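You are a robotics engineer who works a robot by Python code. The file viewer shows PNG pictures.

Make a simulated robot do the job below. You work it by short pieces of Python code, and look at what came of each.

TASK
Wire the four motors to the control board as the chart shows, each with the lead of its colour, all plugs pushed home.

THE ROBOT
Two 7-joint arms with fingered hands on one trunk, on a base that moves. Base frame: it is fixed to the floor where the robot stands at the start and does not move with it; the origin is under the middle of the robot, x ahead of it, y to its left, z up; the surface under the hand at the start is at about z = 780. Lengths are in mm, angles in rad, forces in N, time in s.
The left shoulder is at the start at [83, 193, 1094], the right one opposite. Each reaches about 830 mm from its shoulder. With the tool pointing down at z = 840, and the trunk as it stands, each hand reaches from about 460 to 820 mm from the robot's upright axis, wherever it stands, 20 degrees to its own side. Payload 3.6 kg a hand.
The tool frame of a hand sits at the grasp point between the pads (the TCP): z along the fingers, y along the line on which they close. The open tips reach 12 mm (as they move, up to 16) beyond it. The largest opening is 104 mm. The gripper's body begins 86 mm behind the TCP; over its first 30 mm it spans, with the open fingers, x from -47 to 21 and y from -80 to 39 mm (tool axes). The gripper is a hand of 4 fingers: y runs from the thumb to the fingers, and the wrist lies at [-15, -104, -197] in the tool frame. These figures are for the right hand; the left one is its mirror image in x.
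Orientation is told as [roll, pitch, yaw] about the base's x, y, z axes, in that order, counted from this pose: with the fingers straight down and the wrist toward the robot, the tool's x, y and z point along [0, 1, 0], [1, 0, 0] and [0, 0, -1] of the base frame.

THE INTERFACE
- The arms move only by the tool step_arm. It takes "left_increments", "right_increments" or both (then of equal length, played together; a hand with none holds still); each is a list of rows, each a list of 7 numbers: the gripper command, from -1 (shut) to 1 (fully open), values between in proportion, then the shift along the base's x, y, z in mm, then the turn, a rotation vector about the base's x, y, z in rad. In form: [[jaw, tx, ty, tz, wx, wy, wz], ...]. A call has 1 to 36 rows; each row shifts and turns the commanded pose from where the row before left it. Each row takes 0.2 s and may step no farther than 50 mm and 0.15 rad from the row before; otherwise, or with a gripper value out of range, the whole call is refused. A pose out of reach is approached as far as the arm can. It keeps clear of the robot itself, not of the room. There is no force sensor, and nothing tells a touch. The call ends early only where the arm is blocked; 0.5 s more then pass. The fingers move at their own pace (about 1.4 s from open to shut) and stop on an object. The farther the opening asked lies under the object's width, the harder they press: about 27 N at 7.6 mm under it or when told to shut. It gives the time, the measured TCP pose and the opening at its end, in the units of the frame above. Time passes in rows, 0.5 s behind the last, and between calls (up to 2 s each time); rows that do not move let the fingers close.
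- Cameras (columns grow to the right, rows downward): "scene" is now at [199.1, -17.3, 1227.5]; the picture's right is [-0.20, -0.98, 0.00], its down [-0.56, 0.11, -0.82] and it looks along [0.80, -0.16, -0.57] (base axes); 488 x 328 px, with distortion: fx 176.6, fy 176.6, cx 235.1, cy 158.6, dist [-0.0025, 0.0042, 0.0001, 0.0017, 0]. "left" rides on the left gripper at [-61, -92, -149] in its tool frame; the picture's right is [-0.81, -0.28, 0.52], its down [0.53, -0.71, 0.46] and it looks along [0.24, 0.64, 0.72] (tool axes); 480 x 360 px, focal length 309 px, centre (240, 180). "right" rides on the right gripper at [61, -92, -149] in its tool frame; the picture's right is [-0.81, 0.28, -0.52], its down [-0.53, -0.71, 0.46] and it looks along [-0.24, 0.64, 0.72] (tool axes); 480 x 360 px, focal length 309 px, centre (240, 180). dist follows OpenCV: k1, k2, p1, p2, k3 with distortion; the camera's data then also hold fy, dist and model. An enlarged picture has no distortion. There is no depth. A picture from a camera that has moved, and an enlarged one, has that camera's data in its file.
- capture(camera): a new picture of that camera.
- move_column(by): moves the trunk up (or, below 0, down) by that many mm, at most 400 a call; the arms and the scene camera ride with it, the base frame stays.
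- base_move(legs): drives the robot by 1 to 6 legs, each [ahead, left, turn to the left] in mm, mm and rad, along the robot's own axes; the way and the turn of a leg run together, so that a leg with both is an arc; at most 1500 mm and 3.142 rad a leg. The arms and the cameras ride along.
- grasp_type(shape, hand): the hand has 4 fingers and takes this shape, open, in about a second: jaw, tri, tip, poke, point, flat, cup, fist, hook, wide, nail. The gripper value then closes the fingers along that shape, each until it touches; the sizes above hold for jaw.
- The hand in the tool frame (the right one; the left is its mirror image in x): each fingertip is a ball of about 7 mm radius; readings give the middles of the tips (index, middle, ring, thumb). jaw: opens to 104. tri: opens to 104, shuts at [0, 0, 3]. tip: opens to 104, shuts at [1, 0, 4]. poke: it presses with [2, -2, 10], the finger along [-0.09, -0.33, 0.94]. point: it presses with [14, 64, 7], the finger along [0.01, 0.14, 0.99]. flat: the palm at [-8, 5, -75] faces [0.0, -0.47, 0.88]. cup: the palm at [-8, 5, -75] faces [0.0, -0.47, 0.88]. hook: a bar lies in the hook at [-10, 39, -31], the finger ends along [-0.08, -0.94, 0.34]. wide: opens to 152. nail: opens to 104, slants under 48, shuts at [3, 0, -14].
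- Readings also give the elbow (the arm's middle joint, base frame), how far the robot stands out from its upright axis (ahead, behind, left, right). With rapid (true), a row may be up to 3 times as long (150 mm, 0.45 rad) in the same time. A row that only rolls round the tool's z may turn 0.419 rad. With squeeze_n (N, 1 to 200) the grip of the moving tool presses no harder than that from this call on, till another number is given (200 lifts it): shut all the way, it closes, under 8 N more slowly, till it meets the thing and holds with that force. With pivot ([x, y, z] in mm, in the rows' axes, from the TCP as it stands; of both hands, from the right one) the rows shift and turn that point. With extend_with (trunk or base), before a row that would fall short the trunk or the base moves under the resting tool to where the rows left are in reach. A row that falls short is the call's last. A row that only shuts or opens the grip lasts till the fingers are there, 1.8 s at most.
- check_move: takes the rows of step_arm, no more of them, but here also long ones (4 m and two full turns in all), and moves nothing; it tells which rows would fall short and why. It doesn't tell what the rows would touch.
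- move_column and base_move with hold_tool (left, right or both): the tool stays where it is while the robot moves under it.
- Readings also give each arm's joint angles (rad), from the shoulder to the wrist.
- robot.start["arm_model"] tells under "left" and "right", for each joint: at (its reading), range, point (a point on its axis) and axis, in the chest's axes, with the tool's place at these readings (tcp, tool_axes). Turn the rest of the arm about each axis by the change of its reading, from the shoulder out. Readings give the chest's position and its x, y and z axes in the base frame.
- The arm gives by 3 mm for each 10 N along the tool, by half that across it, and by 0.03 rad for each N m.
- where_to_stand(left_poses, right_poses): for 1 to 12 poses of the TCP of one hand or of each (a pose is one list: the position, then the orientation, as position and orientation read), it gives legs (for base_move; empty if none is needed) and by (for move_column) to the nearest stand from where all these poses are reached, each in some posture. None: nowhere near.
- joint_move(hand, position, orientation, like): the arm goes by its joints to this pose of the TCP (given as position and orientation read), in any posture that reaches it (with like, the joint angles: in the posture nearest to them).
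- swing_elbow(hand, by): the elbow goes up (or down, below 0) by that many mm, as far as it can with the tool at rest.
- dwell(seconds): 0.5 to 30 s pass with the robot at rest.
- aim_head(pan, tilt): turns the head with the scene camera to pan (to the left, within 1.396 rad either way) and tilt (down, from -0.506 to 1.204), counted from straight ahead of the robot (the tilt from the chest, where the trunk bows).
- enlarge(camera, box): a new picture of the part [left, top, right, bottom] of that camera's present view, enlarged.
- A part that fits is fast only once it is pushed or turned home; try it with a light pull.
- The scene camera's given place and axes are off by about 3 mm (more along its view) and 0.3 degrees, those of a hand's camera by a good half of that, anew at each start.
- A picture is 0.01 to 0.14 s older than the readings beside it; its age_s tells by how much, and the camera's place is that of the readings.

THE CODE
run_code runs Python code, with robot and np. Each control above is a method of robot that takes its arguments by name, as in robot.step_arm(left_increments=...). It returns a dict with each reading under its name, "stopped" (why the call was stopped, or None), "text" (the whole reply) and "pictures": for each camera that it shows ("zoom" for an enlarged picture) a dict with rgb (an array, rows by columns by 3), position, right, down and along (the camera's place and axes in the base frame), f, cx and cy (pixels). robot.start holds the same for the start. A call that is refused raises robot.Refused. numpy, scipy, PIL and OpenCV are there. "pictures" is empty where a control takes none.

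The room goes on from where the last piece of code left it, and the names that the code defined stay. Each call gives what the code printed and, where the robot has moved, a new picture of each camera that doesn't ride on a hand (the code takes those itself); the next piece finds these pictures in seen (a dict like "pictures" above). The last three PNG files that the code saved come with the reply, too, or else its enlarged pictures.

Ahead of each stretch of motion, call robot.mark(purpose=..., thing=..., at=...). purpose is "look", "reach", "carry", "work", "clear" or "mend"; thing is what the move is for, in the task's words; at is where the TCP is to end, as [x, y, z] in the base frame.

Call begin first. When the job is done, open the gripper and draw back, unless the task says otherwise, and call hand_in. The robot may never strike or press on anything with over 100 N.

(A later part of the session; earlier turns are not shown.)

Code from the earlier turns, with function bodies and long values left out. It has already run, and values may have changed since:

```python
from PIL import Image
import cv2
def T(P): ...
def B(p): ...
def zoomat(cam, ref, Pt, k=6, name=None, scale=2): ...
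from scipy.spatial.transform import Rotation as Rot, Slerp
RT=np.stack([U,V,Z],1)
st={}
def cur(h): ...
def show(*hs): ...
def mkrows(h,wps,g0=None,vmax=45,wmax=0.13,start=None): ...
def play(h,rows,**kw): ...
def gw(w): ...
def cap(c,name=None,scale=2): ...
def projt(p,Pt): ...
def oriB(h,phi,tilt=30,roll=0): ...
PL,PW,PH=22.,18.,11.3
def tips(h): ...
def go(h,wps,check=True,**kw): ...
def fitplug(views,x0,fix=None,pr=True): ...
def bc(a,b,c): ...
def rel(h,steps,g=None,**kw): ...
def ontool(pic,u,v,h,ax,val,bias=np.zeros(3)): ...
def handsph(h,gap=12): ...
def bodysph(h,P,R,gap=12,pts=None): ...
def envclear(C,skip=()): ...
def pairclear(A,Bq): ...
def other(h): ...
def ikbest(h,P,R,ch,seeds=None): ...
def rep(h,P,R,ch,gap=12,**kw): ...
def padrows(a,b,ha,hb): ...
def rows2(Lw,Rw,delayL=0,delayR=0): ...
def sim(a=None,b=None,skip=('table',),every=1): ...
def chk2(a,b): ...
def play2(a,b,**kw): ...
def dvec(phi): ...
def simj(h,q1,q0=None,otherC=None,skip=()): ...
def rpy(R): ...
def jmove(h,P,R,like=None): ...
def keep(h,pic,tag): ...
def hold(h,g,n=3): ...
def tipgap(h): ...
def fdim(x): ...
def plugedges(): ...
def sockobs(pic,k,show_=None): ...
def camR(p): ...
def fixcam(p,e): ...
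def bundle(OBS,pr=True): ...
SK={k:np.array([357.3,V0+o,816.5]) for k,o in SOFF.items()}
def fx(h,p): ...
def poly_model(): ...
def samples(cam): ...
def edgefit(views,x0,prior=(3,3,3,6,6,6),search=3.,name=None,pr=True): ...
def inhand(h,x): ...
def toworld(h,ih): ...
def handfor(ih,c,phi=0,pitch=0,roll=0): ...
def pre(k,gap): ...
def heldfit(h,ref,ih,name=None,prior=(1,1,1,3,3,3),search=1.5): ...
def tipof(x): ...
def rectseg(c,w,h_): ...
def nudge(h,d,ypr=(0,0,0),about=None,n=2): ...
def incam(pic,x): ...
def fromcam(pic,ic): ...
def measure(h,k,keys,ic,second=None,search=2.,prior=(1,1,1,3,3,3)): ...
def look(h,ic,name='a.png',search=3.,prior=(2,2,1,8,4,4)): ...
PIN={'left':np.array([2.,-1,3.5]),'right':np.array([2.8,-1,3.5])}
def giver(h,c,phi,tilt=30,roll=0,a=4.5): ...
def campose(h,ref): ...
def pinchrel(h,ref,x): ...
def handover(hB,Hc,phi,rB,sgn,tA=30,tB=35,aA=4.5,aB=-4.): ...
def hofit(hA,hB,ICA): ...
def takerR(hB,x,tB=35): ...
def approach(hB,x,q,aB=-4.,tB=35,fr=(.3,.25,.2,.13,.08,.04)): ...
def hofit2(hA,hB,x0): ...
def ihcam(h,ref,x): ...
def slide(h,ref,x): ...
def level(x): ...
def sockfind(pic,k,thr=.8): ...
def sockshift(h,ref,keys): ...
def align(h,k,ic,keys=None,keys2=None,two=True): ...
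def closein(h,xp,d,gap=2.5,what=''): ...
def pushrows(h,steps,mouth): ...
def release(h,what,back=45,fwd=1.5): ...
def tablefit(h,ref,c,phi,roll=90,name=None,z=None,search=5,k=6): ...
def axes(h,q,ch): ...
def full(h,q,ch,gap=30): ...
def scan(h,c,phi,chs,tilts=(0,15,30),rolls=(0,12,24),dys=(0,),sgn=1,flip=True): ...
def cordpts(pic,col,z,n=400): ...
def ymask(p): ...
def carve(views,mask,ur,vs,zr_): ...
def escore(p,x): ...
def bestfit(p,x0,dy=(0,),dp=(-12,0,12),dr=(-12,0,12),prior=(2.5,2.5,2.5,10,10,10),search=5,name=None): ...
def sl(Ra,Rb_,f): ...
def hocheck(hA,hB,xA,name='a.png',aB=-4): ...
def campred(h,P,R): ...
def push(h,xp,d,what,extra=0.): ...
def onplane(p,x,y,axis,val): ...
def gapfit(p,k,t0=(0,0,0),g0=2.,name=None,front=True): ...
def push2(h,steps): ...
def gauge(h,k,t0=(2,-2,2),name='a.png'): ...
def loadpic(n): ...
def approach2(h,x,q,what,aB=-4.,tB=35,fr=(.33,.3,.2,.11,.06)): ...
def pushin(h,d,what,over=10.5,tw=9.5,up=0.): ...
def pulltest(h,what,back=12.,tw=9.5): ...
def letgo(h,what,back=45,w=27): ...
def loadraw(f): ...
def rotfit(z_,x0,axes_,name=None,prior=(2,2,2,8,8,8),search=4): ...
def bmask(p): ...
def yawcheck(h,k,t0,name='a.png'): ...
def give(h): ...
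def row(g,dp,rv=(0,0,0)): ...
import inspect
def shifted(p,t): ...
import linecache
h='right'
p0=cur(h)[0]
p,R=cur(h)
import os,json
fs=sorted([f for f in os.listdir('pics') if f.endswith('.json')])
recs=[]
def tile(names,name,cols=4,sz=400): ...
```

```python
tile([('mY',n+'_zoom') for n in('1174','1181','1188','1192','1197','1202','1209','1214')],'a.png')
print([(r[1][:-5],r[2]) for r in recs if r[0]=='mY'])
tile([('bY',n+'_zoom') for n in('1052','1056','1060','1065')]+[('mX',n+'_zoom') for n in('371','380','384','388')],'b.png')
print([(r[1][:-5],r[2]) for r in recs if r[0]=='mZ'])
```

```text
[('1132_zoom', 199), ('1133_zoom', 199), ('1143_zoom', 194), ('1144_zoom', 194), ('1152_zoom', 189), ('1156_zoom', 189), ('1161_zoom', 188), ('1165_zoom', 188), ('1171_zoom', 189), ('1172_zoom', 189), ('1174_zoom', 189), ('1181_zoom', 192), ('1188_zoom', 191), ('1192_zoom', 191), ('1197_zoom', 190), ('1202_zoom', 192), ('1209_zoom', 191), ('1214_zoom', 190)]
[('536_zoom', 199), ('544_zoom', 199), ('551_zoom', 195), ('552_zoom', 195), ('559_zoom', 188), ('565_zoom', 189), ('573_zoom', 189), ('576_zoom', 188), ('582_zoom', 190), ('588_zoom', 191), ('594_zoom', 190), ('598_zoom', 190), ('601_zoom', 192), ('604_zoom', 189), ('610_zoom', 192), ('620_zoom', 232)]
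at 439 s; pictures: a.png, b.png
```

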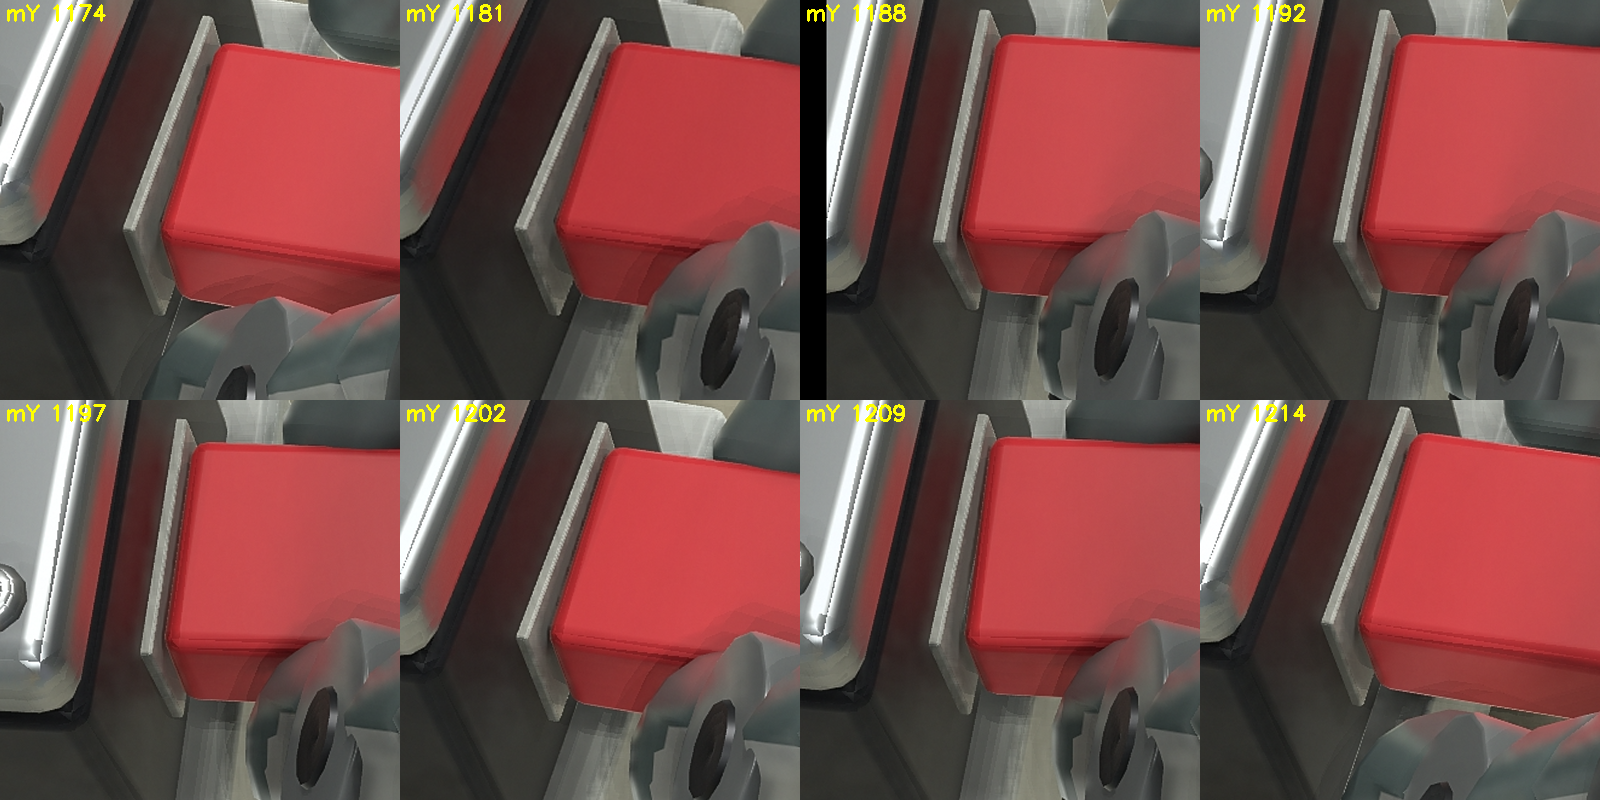

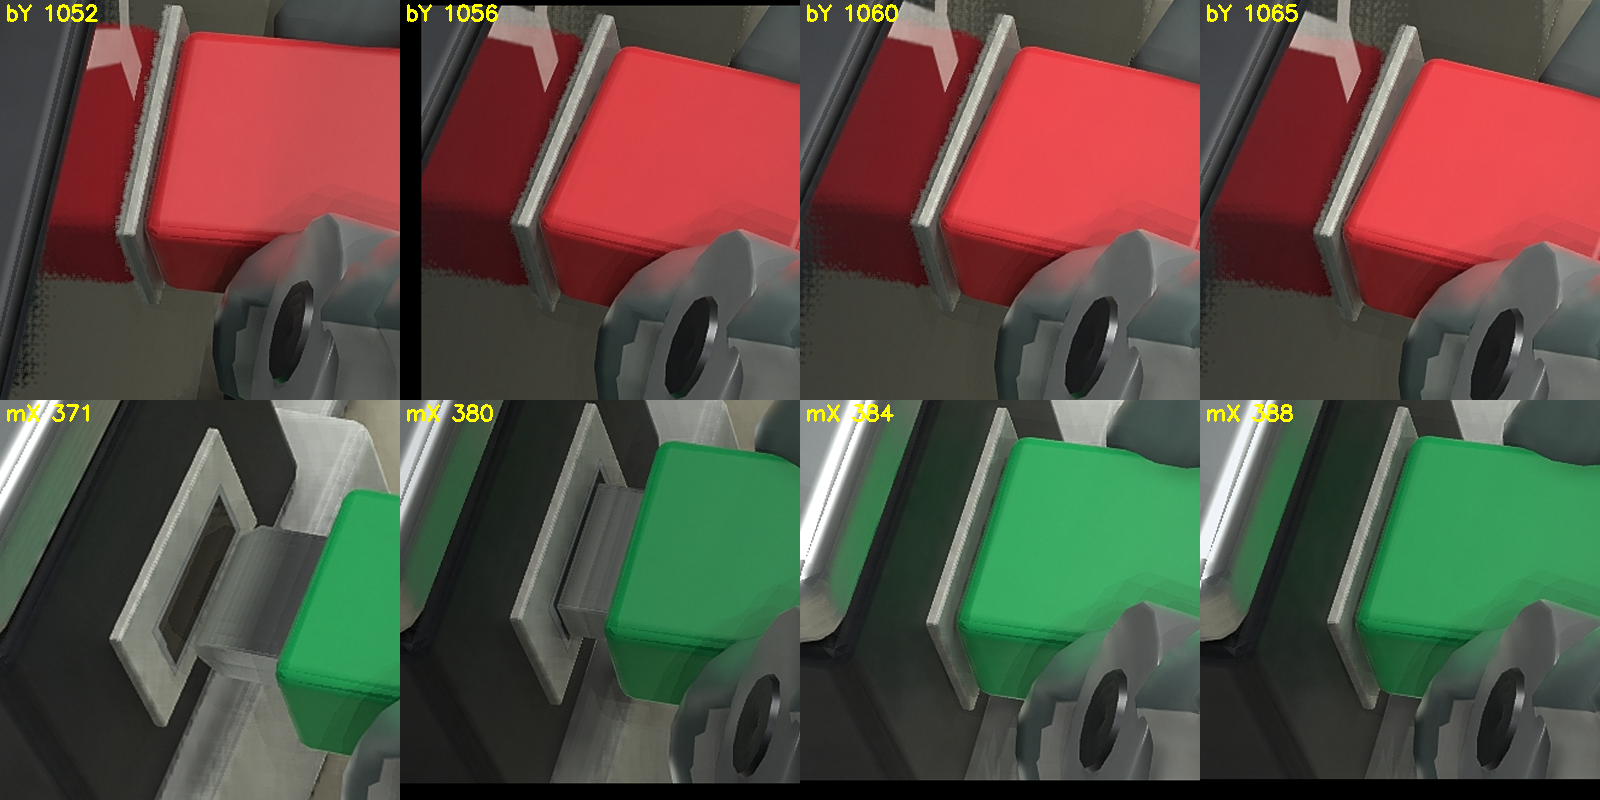

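```python
def gap2(p,k,name=None,t0=None):
    im=p['rgb'][...,:3].astype(np.float32);S=SK[k]
    sat=(im.max(2)-im.min(2))/(im.max(2)+8);val=im.max(2);gr=im.min(2)
    plug=np.clip((sat-.3)/.25,0,1)*np.clip((val-95)/30,0,1)
    def samp(img,P):
        uv=projt(p,P.reshape(-1,3)).reshape(P.shape[:-1]+(2,)).astype(np.float32);return cv2.remap(img,uv[...,0],uv[...,1],cv2.INTER_LINEAR)
    us=np.arange(-9,9,.05);vs=np.arange(-18,18,.1);U,V=np.meshgrid(us,vs)
    Pp=S+np.stack([U,V,np.full_like(U,5.4)],-1);Pf=S+np.stack([U,V,np.full_like(U,6.9)],-1)
    A=samp(plug,Pp);Gy=samp(gr,Pf)
    # far side edge of the plug's top gives its centre line
    side=np.sign(T(p['position'])[1]-S[1]);col=A[:,np.argmin(abs(us+7))];idx=np.where(col>.5)[0]
    vfar=vs[idx[0]] if side>0 else vs[idx[-1]];vc=vfar+side*9
    up=[];uf=[];ss=[]
    for s in np.arange(-6.5,6.6,1):
        i=np.argmin(abs(vs-vc-s));a=A[i-3:i+4].mean(0);j=np.argmax(a<.5);u1=us[j]
        g=cv2.GaussianBlur(Gy[i-3:i+4].mean(0)[None],(0,0),1.5)[0];dg=np.gradient(g)
        w=(us>u1-.5)&(us<u1+5);jm=np.argmax(np.where(w,g,-1));w2=(us>us[jm]-1.1)&(us<=us[jm])
        j2=np.argmax(np.where(w2,dg,-1e9));up.append(u1);uf.append(us[j2]);ss.append(s)
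    up,uf,ss=map(np.array,(up,uf,ss));cf=np.polyfit(ss,uf,1);r=uf-np.polyval(cf,ss);ok=abs(r)<=np.percentile(abs(r),75);cf=np.polyfit(ss[ok],uf[ok],1);cp=np.polyfit(ss,up,1)
    vis=np.clip(samp(im,Pf),0,255).astype(np.uint8).copy()
    for s,a in zip(ss,uf):cv2.circle(vis,(int((a+9)/.05),int((vc+s+18)/.1)),2,(255,0,255),-1)
    return round(cf[1]-cp[1],2),round(np.degrees(cf[0]-cp[0]),1),round(np.degrees(cf[0]),1),vis
L_=[('mY',n) for n in('1161','1174','1181','1188','1197','1202','1209','1214')]+[('bY',n) for n in('1052','1060','1065')]+[('mX',n) for n in('384','388','391','398')]+[('mZ',n) for n in('598','601','604','610','620')]+[('mE',n) for n in('918','925','930')]+[('bX',n) for n in('284','288','293')]+[('bZ','663'),('bZ','669'),('bE','854'),('bE','861')]
vs_=[]
for k,n in L_:
    p=loadraw(n+'_zoom.json');r=gap2(p,k);print(k,n,r[:3]);v=cv2.resize(r[3],(200,200));cv2.putText(v,k+n,(3,15),0,.5,(255,255,0),1);vs_.append(v)
vs_+= [vs_[0]*0]*2
Image.fromarray(np.vstack([np.hstack(vs_[i:i+8]) for i in range(0,32,8)])).save('a.png')
```

```text
mY 1161 (np.float64(1.21), np.float64(1.4), np.float64(-0.3))
mY 1174 (np.float64(1.06), np.float64(2.6), np.float64(-0.5))
mY 1181 (np.float64(0.92), np.float64(4.1), np.float64(-0.5))
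mY 1188 (np.float64(0.71), np.float64(0.7), np.float64(-0.5))
mY 1197 (np.float64(0.58), np.float64(1.3), np.float64(-0.4))
mY 1202 (np.float64(0.65), np.float64(2.9), np.float64(-0.5))
mY 1209 (np.float64(0.93), np.float64(4.7), np.float64(-0.3))
mY 1214 (np.float64(0.93), np.float64(3.1), np.float64(-0.7))
bY 1052 (np.float64(0.35), np.float64(0.3), np.float64(-0.5))
bY 1060 (np.float64(0.43), np.float64(-2.9), np.float64(-0.6))
bY 1065 (np.float64(0.59), np.float64(-4.1), np.float64(-0.5))
mX 384 (np.float64(0.95), np.float64(0.5), np.float64(-0.5))
mX 388 (np.float64(0.84), np.float64(0.3), np.float64(-0.5))
mX 391 (np.float64(0.74), np.float64(1.0), np.float64(-0.6))
mX 398 (np.float64(0.99), np.float64(0.1), np.float64(-0.3))
mZ 598 (np.float64(1.9), np.float64(1.0), np.float64(-0.3))
mZ 601 (np.float64(1.77), np.float64(-0.1), np.float64(-0.4))
mZ 604 (np.float64(0.43), np.float64(0.2), np.float64(-0.5))
mZ 610 (np.float64(0.43), np.float64(-2.9), np.float64(-0.6))
mZ 620 (np.float64(0.54), np.float64(-2.6), np.float64(-0.4))
mE 918 (np.float64(1.78), np.float64(4.5), np.float64(-30.7))
mE 925 (np.float64(0.58), np.float64(1.2), np.float64(-0.2))
mE 930 (np.float64(1.02), np.float64(12.0), np.float64(-23.9))
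bX 284 (np.float64(0.96), np.float64(3.4), np.float64(-0.2))
bX 288 (np.float64(1.23), np.float64(5.1), np.float64(-0.0))
bX 293 (np.float64(1.07), np.float64(2.5), np.float64(-0.2))
bZ 663 (np.float64(0.5), np.float64(-0.3), np.float64(-0.6))
bZ 669 (np.float64(0.48), np.float64(-2.6), np.float64(-0.7))
bE 854 (np.float64(1.22), np.float64(0.8), np.float64(-0.1))
bE 861 (np.float64(0.62), np.float64(1.3), np.float64(-0.3))
at 439 s; pictures: a.png
```

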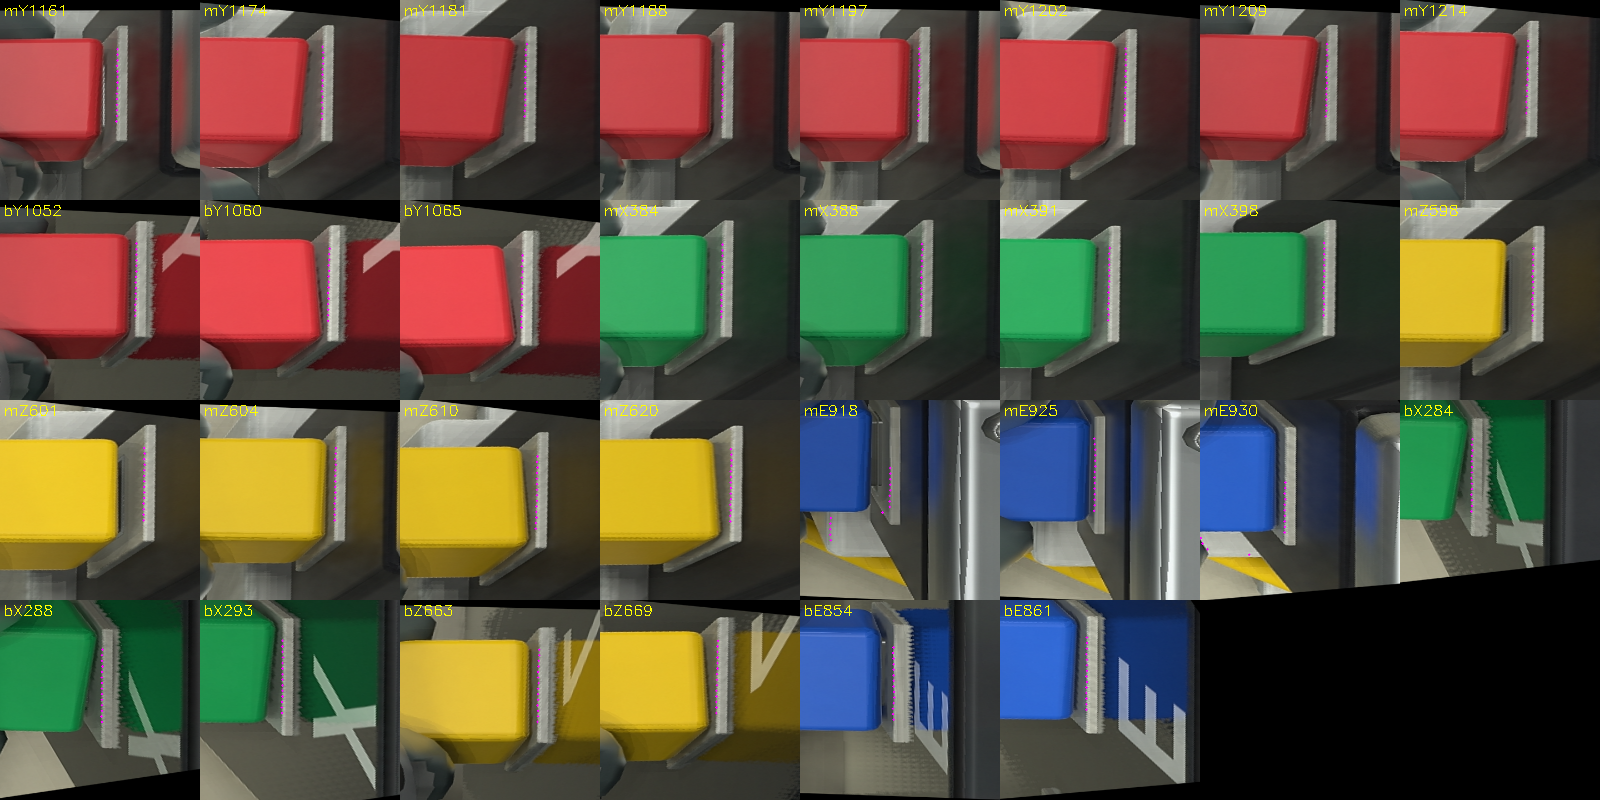

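```python
p,R=cur('right');Pb=p-55*R[:,2];robot.mark(purpose='clear',thing='red plug in motor Y',at=list(B(Pb)))
go('right',[(p-12*R[:,2],None,gw(27),12),(Pb,None,gw(29),22)]);show()
rr=cap('right');L=cap('left')
zY=zoomat('right',rr,SK['mY']-[5,0,0],6);print('mY',gap2(zY,'mY')[:3])
Image.fromarray(cv2.resize(rr['rgb'],None,fx=2,fy=2,interpolation=cv2.INTER_CUBIC)).save('a.png')
lY=zoomat('left',L,SK['mY']-[10,0,0],6);lX=zoomat('left',L,SK['mX']-[10,0,0],6)
def crop(p,k,hw=20,sz=600):
    uv=projt(p,SK[k]-[8,0,0]);sc_=p['f']/np.linalg.norm(B(SK[k])-p['position']);s=sz/(2*hw*sc_)
    return cv2.warpAffine(p['rgb'][...,:3].copy(),np.array([[s,0,sz/2-uv[0]*s],[0,s,sz/2-uv[1]*s]]),(sz,sz),flags=cv2.INTER_CUBIC)
Image.fromarray(np.hstack([crop(zY,'mY'),crop(lY,'mY'),crop(lX,'mX')])).save('b.png')
```

```text
left p [206.16 169.64 923.6 ] ypr [-24.75 -35.12 -30.19] w 22.6 q [0.534, 0.815, -0.26, 1.888, 1.737, -0.559, -0.506] elb [-185.01  442.69  983.9 ]
right p [308.88 -70.79 860.7 ] ypr [-91.04   2.64  37.76] w 29.1 q [1.15, 0.133, -0.915, 1.449, -0.251, -1.874, 2.485] elb [ -15.89 -184.03  971.1 ]
base [-289.45   26.79] 0.004 chest [-247.59   28.35 1206.8 ] pitch 0.403 stopped None t 439.9
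mY (np.float64(0.94), np.float64(3.6), np.float64(-0.5))
at 440 s; pictures: scene, a.png, b.png
```

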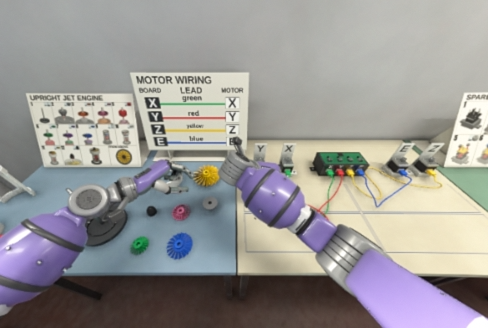

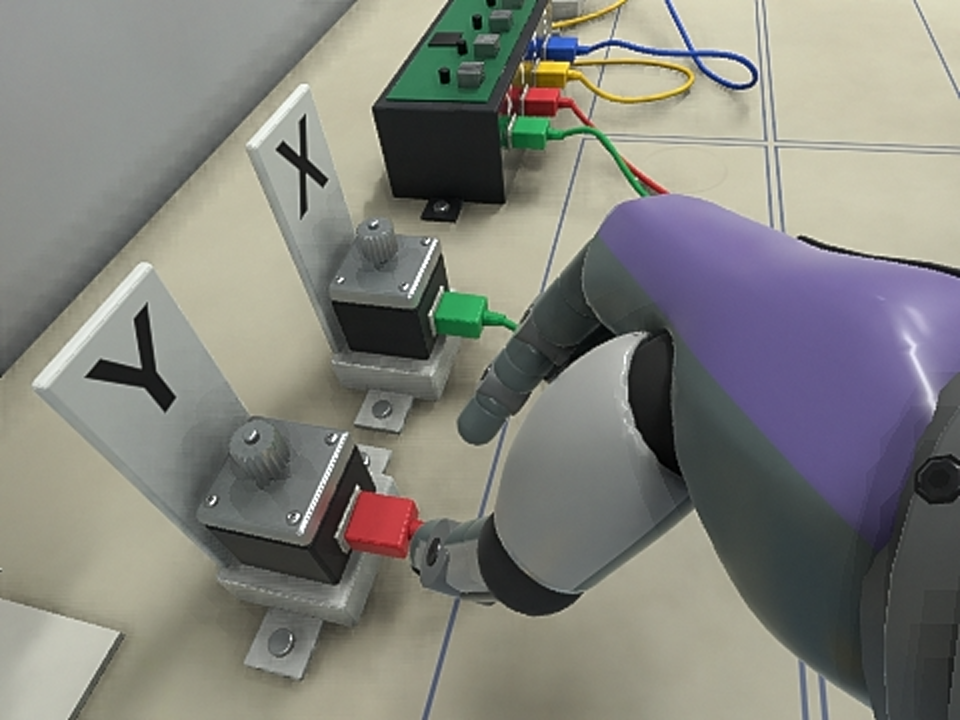

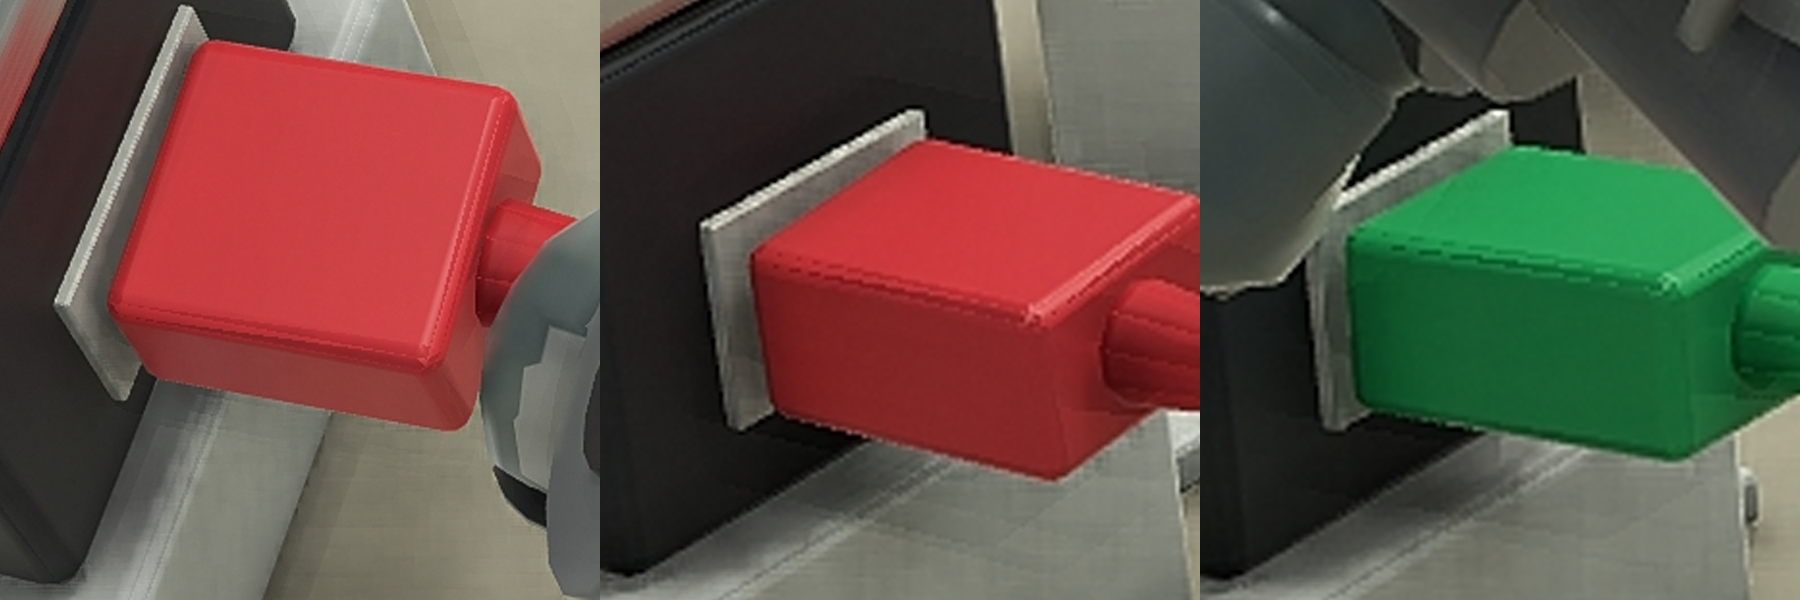

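```python
print(T(rr['position']))
ims=[]
for k in('mX','bX','bY','bZ','bE'):
    z_=zoomat('right',rr,SK[k]-[5,0,0],6);ims.append(crop(z_,k,hw=20,sz=500))
    try:print(k,gap2(z_,k)[:3])
    except Exception as e:print(k,e)
ims.append(crop(zY,'mY',20,500))
Image.fromarray(np.vstack([np.hstack(ims[:3]),np.hstack(ims[3:])])).save('a.png')
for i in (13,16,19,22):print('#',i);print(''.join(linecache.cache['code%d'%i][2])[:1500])
```

```text
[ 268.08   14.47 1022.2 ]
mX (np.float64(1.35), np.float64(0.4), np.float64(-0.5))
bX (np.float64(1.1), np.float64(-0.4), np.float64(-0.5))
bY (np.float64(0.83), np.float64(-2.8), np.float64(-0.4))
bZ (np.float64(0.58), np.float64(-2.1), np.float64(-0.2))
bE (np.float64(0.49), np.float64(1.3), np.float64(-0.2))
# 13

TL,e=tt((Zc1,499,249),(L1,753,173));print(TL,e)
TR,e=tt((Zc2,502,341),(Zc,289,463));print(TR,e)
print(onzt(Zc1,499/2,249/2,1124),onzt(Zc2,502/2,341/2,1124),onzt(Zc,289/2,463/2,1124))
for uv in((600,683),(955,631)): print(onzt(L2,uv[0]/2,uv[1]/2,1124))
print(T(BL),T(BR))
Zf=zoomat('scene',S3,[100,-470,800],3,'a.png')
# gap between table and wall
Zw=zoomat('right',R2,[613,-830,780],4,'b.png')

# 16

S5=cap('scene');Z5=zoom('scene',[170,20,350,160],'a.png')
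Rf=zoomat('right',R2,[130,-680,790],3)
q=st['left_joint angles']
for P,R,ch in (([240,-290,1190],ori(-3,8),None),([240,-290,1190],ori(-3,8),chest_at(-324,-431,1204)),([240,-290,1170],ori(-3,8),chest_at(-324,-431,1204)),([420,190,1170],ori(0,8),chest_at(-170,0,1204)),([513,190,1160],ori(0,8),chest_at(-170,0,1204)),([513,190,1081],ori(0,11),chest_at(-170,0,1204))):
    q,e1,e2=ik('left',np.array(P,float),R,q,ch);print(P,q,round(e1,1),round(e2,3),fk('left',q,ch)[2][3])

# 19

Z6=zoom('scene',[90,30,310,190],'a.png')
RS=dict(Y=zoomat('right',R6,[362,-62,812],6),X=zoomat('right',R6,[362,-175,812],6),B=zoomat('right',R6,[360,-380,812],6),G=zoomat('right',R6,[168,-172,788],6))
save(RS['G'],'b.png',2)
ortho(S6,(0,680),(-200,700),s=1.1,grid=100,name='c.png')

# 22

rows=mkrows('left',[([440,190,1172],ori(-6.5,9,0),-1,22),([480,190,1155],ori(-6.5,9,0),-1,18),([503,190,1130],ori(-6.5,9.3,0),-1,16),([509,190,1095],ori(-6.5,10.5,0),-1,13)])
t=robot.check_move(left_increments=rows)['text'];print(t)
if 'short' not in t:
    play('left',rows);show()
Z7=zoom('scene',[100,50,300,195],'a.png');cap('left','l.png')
at 440 s; pictures: a.png
```

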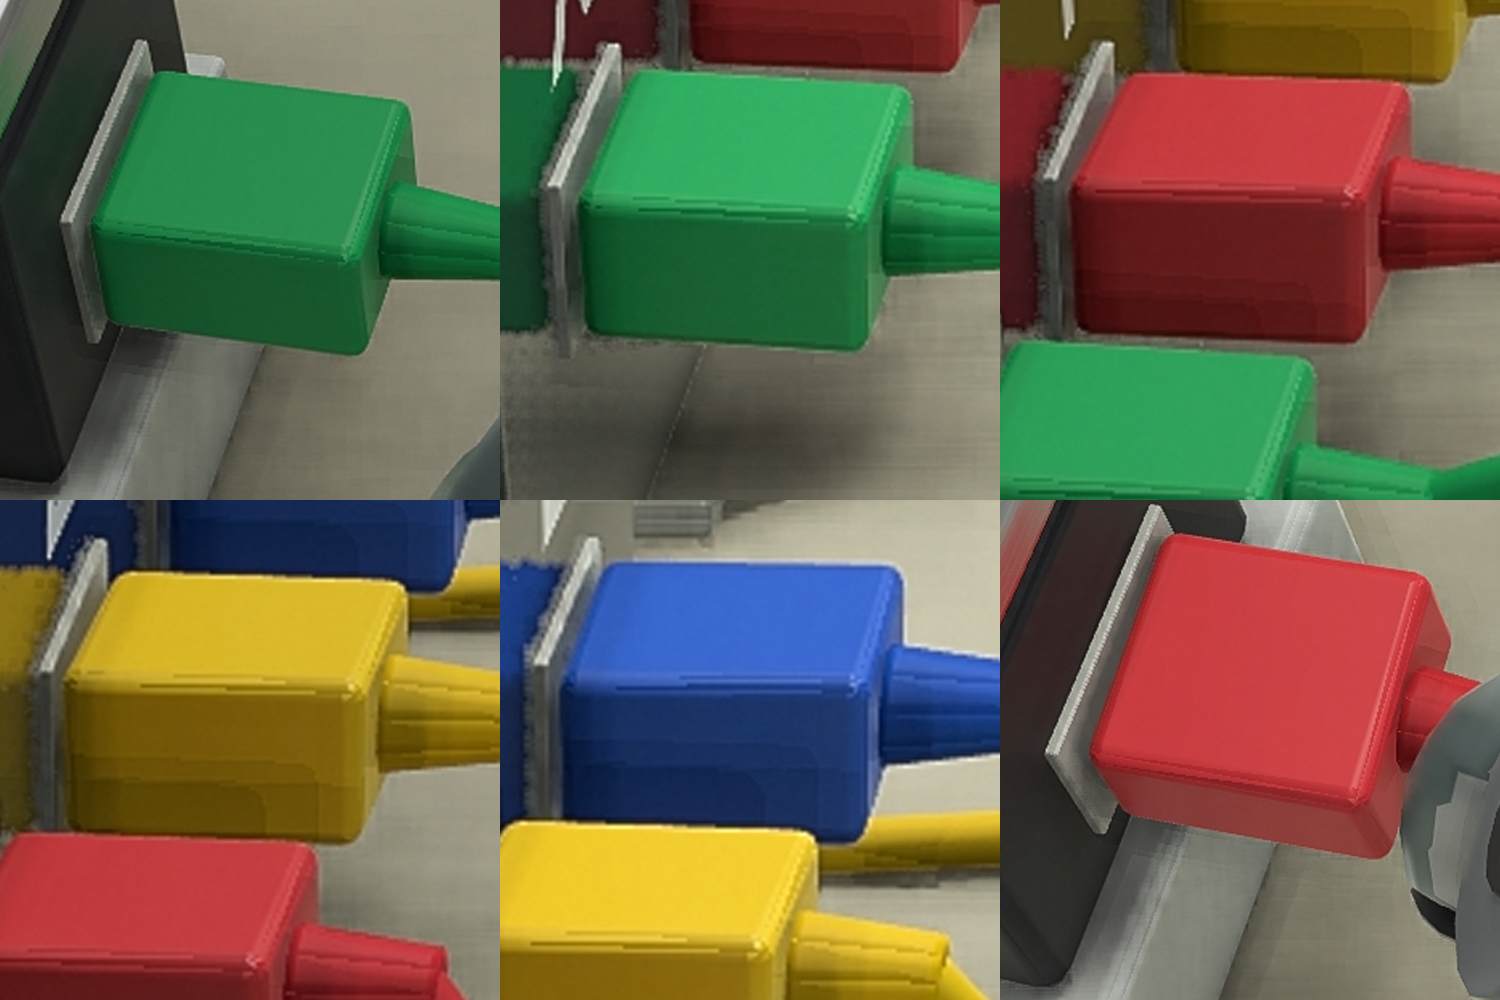

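```python
RI=oriB('right',0,35)
def gripP(k,a=-6.):return SK[k]-[PL/2+.7,0,0]+[a,0,0]-RI@PIN['right']
PX=gripP('mX');PbX=gripP('bX');p,R=cur('right')
wps=[(PX-52*RI[:,2]+[0,12,0],RI,gw(25),32),(PX-30*RI[:,2],RI,gw(24),14)]
b=mkrows('right',wps);sim(None,b)
Rt=Rot.from_rotvec(RI[:,2]*np.radians(12)).as_matrix()@RI
b2=mkrows('right',wps+[(PX,RI,gw(24),30),(PX+[13,0,0],Rt,gw(24),30),(PX-50*RI[:,2],RI,gw(24),50),(PbX-50*RI[:,2],RI,gw(24),45),(PbX,RI,gw(24),30),(PbX+[13,0,0],Rt,gw(24),30)]);sim(None,b2)
t=robot.check_move(right_increments=b2)['text'];print(t[:200])
if 'short' not in t:
    robot.mark(purpose='reach',thing='green plug in motor X',at=list(B(PX)))
    play('right',b);show('right')
    rr=cap('right');zr=fx('right',zoomat('right',rr,SK['mX']-[10,0,0],5));xh=edgefit([zr],np.r_[SK['mX']+[1,-2,1.7]-[11.7,0,0],0,-2,0],prior=(1.5,1.5,.7,3,3,3),search=3,name='a.png');q=pinchrel('right',rr,xh)
    print(gap2(zoomat('right',rr,SK['mX']-[5,0,0],6),'mX')[:3],tipgap('right'),np.round(tips('right'),1));zoomat('left',cap('left'),SK['mX']-[15,0,-10],6,'b.png')
```

```text
sim 5 {'pair': (124.0, (2, 26), 0), 'left': (47.8, 'pole', 26, 0), 'right': (15.4, 'plmX', 7, 4)} ikerr {'left': 0, 'right': np.float64(0.0)}
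    left [ 0.53  0.81 -0.26  1.89  1.74 -0.56 -0.51] elb [-182.  443.  982.]
    right [ 1.1   0.36 -0.84  1.51 -0.16 -1.75  2.38] elb [ -31. -255.  974.]
sim 18 {'pair': (124.0, (2, 26), 0), 'left': (47.8, 'pole', 26, 0), 'right': (-4.6, 'plbY', 2, 17)} ikerr {'left': 0, 'right': np.float64(0.0)}
    left [ 0.53  0.81 -0.26  1.89  1.74 -0.56 -0.51] elb [-182.  443.  982.]
    right [ 1.12  0.54 -0.65  1.24  0.03 -1.44  2.35] elb [ -39. -311.  997.]
every row is in reach
right fingertips at the last pose, as now bent (base frame): [[807.0, -227.0, 813.0], [790.0, -188.0, 853.0], [777.0, -176.0, 851.0], [832.0, -190.0, 819.0]]
right p [ 318.66 -177.3   844.4 ] ypr [-90.13   0.    35.35] w 24.5 q [1.11, 0.365, -0.85, 1.503, -0.155, -1.742, 2.389] elb [ -30.68 -255.55  971.5 ]
base [-289.45   26.79] 0.004 chest [-247.64   28.22 1207.4 ] pitch 0.402 stopped None t 441.3
edgefit [ 349.42 -178.1   819.04    0.09    2.32    0.57] n [165]
pinch in plug axes [-26.47   0.77  23.27] pinch line [-0.   -1.    0.01]
(np.float64(0.98), np.float64(-0.1), np.float64(-0.5)) 39.6 [[ 321.5 -196.1  841. ]
 [ 284.2 -174.   877.8]
 [ 266.3 -170.3  874.8]
 [ 320.8 -156.5  842.7]]
at 441 s; pictures: scene, a.png, b.png
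```

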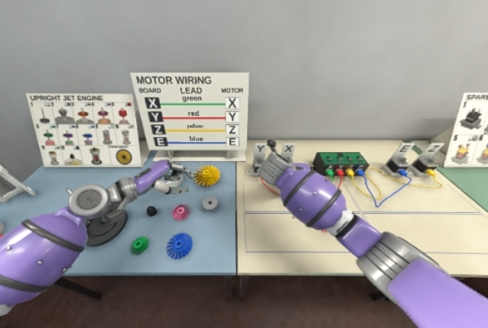

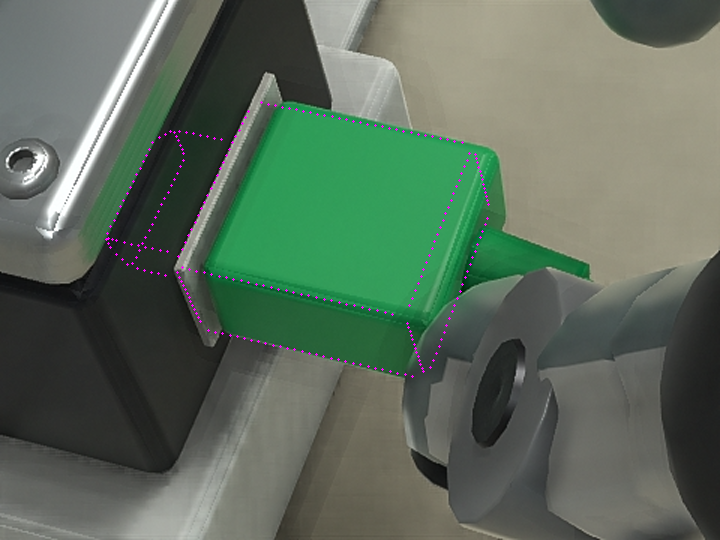

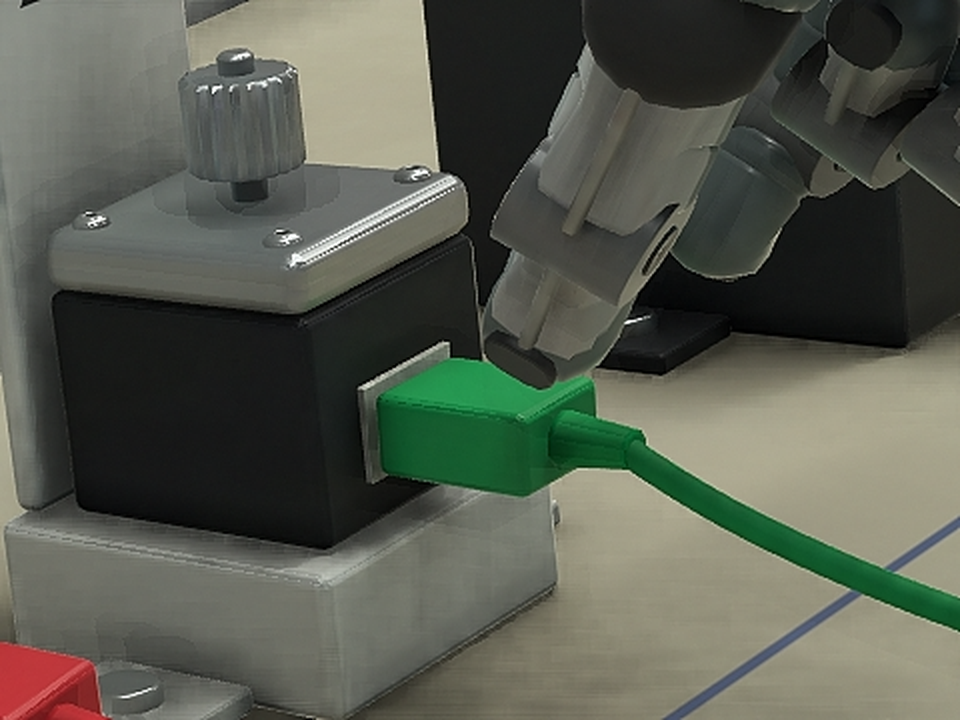

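```python
h='right';p,R=campose(h,rr);pin=p+R@PIN[h];d=np.array([347.6-6,-178.1,818.3])-pin;print(d)
play(h,[row(gw(w),d*f) for w,f in((24,.4),(23,.3),(22,.2),(20,.1))]+[row(-1,[0,0,0])]*3);print(tipgap(h));give(h)
def look(k,name='a.png'):
    rr=cap('right');a=zoomat('right',rr,SK[k]-[10,0,0],6);b=zoomat('left',cap('left'),SK[k]-[10,0,0],6);print(k,'gap',[float(v) for v in gap2(a,k)[:3]])
    Image.fromarray(cv2.resize(np.hstack([a['rgb'],b['rgb']]),None,fx=1.5,fy=1.5,interpolation=cv2.INTER_CUBIC)).save(name)
look('mX','b.png')
if 25.5<tipgap(h)<29.5:
    p0=cur(h)[0];robot.mark(purpose='work',thing='green plug into motor X',at=list(B(p0+[2,0,0])))
    push2(h,[(1.6,.1,0,1.5)]*7);print(cur(h)[0]-p0,tipgap(h),st['stopped']);give(h);look('mX')
```

```text
[ 17.68  -0.49 -25.06]
26.4
give [-0.7  2.   0.4]
mX gap [0.88, 0.1, -0.4]
[2.4  1.74 1.6 ] 26.3 None
give [ 6.9  1.2 -0.7]
mX gap [0.7, 0.4, -0.4]
at 446 s; pictures: scene, b.png, a.png
```

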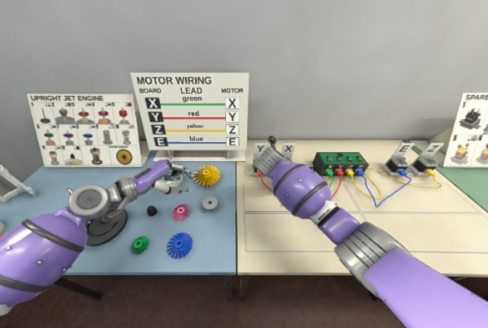

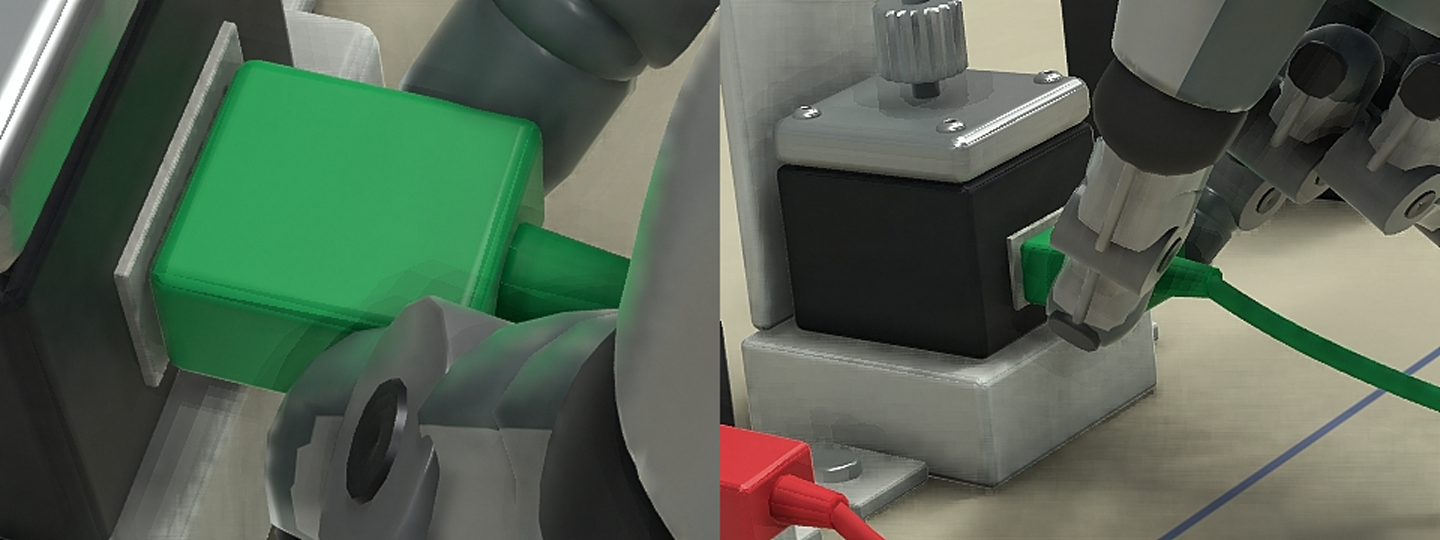

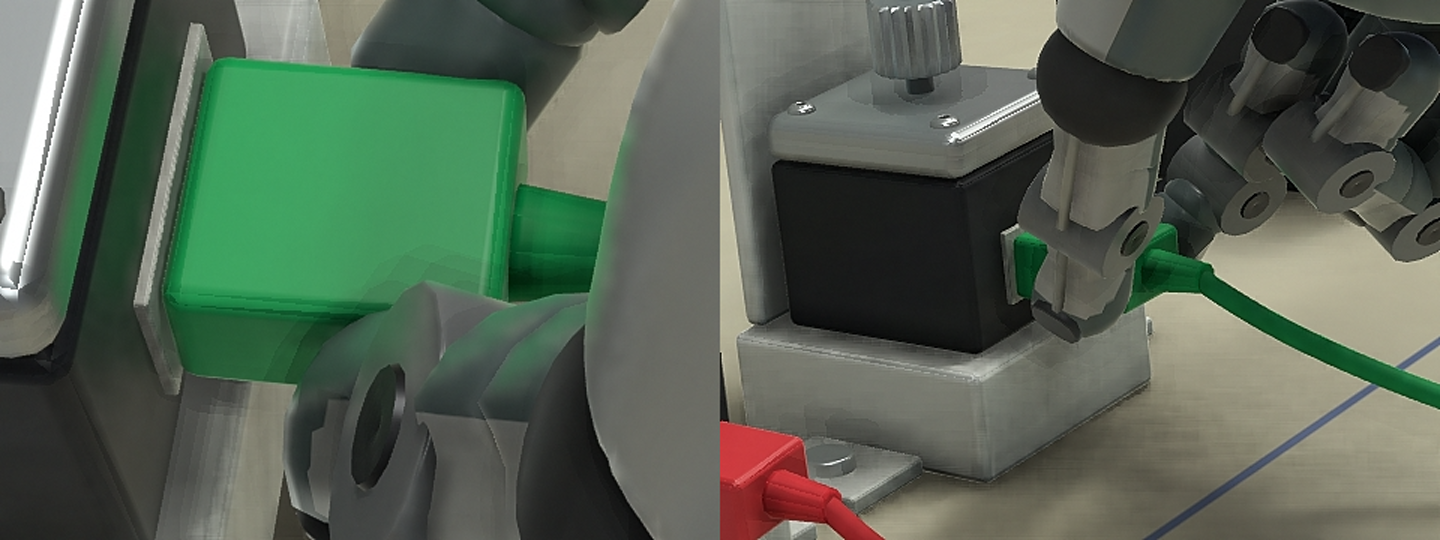

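```python
p0=cur(h)[0];push2(h,[(1.25,.1,.3,.9)]*2);print(cur(h)[0]-p0,tipgap(h),st['stopped']);give(h);look('mX')
```

```text
[ 2.92  0.33 -0.8 ] 27.5 None
give [7.8 0.5 0.7]
mX gap [1.04, 0.3, -0.2]
at 447 s; pictures: scene, a.png
```

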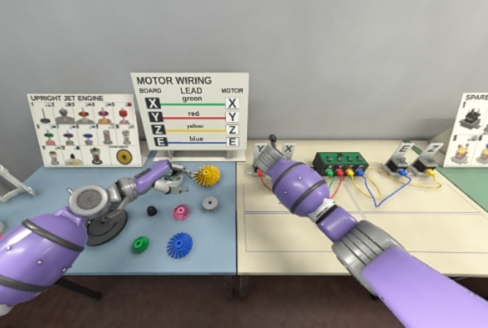

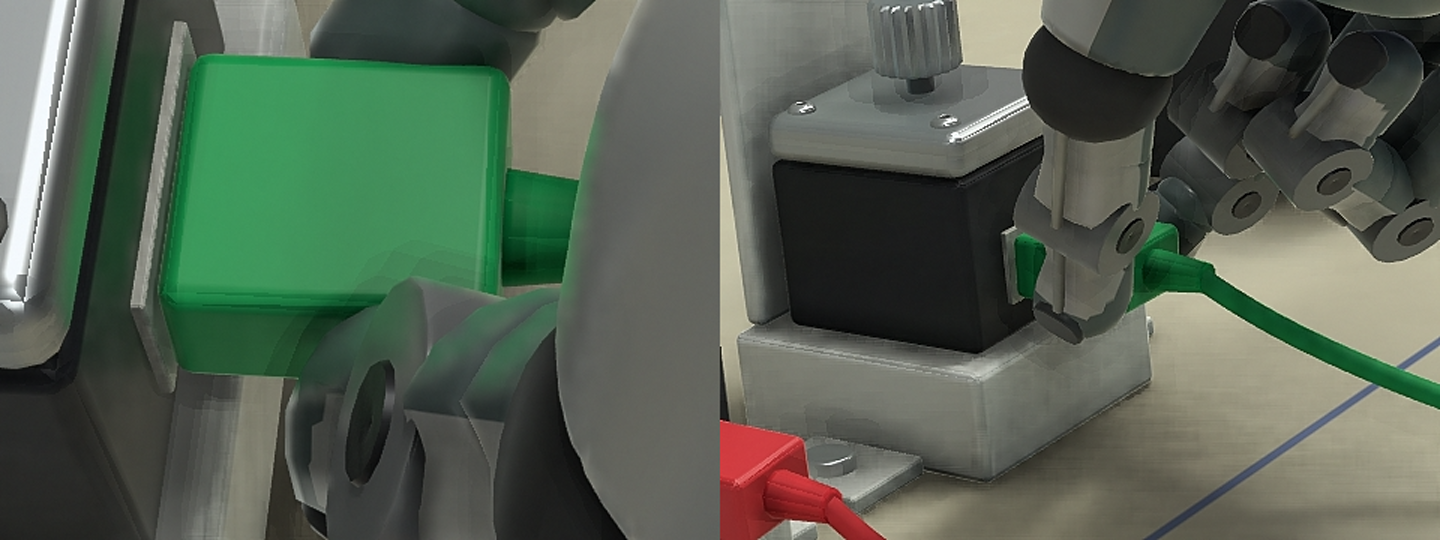

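```python
src=inspect.getsource(gap2).replace("plug=np.clip((sat-.3)/.25,0,1)*np.clip((val-95)/30,0,1)","ch_=im.max(2)-im.min(2);plug=np.clip((sat-.25)/.3,0,1)*np.clip((ch_-15)/20,0,1)").replace('def gap2','def gap3')
exec(src)
for k,n in L_:
    p=loadraw(n+'_zoom.json');print(k,n,[float(v) for v in gap3(p,k)[:2]],end=' | ')
recs2=[]
for f in sorted(os.listdir('pics'),key=lambda f:int(f.split('_')[0])):
    if f.endswith('zoom.json') and int(f.split('_')[0])>1214:
        p=loadraw(f);P=T(p['position'])
        if abs(P[2]-1010)>45 or P[0]<200:continue
        for k in SK:
            uv=projt(p,SK[k]-[7,0,0])
            if abs(uv[0]-240)<45 and abs(uv[1]-180)<45:
                try:print('\n',f,k,round(np.linalg.norm(P-SK[k])),[float(v) for v in gap3(p,k)[:2]],end='')
                except Exception as e:pass
```

```text
mY 1161 [1.01, 0.8] | mY 1174 [0.97, 2.5] | mY 1181 [0.79, 4.2] | mY 1188 [0.51, 0.0] | mY 1197 [0.34, 0.2] | mY 1202 [0.54, 2.9] | mY 1209 [0.73, 4.4] | mY 1214 [0.84, 3.1] | bY 1052 [0.16, -0.1] | bY 1060 [0.38, -3.1] | bY 1065 [0.58, -4.2] | mX 384 [0.8, 0.3] | mX 388 [0.64, 0.2] | mX 391 [0.64, 0.9] | mX 398 [0.79, 0.2] | mZ 598 [1.82, 1.5] | mZ 601 [1.69, -0.2] | mZ 604 [0.22, 0.0] | mZ 610 [0.27, -3.3] | mZ 620 [0.43, -2.8] | mE 918 [1.56, 6.4] | mE 925 [0.25, 0.3] | mE 930 [0.89, 13.2] | bX 284 [0.63, 4.9] | bX 288 [0.77, 5.1] | bX 293 [0.58, 3.2] | bZ 663 [0.24, -0.6] | bZ 669 [0.3, -2.7] | bE 854 [0.91, -0.1] | bE 861 [0.45, 1.3] | 
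 1220_zoom.json mY 238 [0.86, 3.4]
 1224_zoom.json mX 294 [0.77, -0.1]
 1225_zoom.json bX 420 [1.97, -22.5]
 1226_zoom.json bY 455 [0.82, -1.4]
 1227_zoom.json bZ 490 [0.48, -2.8]
 1228_zoom.json bE 526 [0.46, 1.1]
 1232_zoom.json mX 218 [0.74, 0.0]
 1233_zoom.json mX 218 [0.74, 0.0]
 1240_zoom.json mX 191 [0.69, 0.0]
 1246_zoom.json mX 190 [0.42, -0.1]
 1253_zoom.json mX 191 [0.4, 0.4]
at 447 s; pictures: none, as the robot has not moved
```

```python
p,R=cur(h);robot.mark(purpose='clear',thing='green plug in motor X',at=list(B(p-55*RI[:,2])))
push2(h,[(-2.5,-.2,0,-3.)]*4);give(h)
p,R=cur(h)
play(h,[[gw(26),0,0,0,0,0,0]]*3+mkrows(h,[(p-12*R[:,2],None,gw(26),12),(p-55*R[:,2],None,gw(25),22)],g0=gw(26)))
rr=cap('right');ims=[]
for k in('mX','bX','bY','bZ','bE'):
    z_=zoomat('right',rr,SK[k]-[5,0,0],6);ims.append(crop(z_,k,hw=20,sz=500));r=gap3(z_,k);print(k,[float(v) for v in r[:3]],[float(v) for v in gap2(z_,k)[:3]])
    if k=='bX':vb=cv2.resize(r[3],(500,500))
Image.fromarray(np.vstack([np.hstack(ims[:3]),np.hstack(ims[3:]+[vb])])).save('a.png')
```

```text
give [0.5 0.5 1.1]
mX [0.33, -0.0, -0.5] [0.74, -0.2, -0.5]
bX [0.76, -1.8, 57.6] [1.12, -0.3, -0.5]
bY [0.84, -3.0, 58.4] [0.86, -2.7, -0.5]
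bZ [1.8, -12.8, 30.9] [0.55, -2.3, -0.4]
bE [0.46, 1.2, -0.5] [0.57, 1.3, -0.5]
at 451 s; pictures: scene, a.png
```

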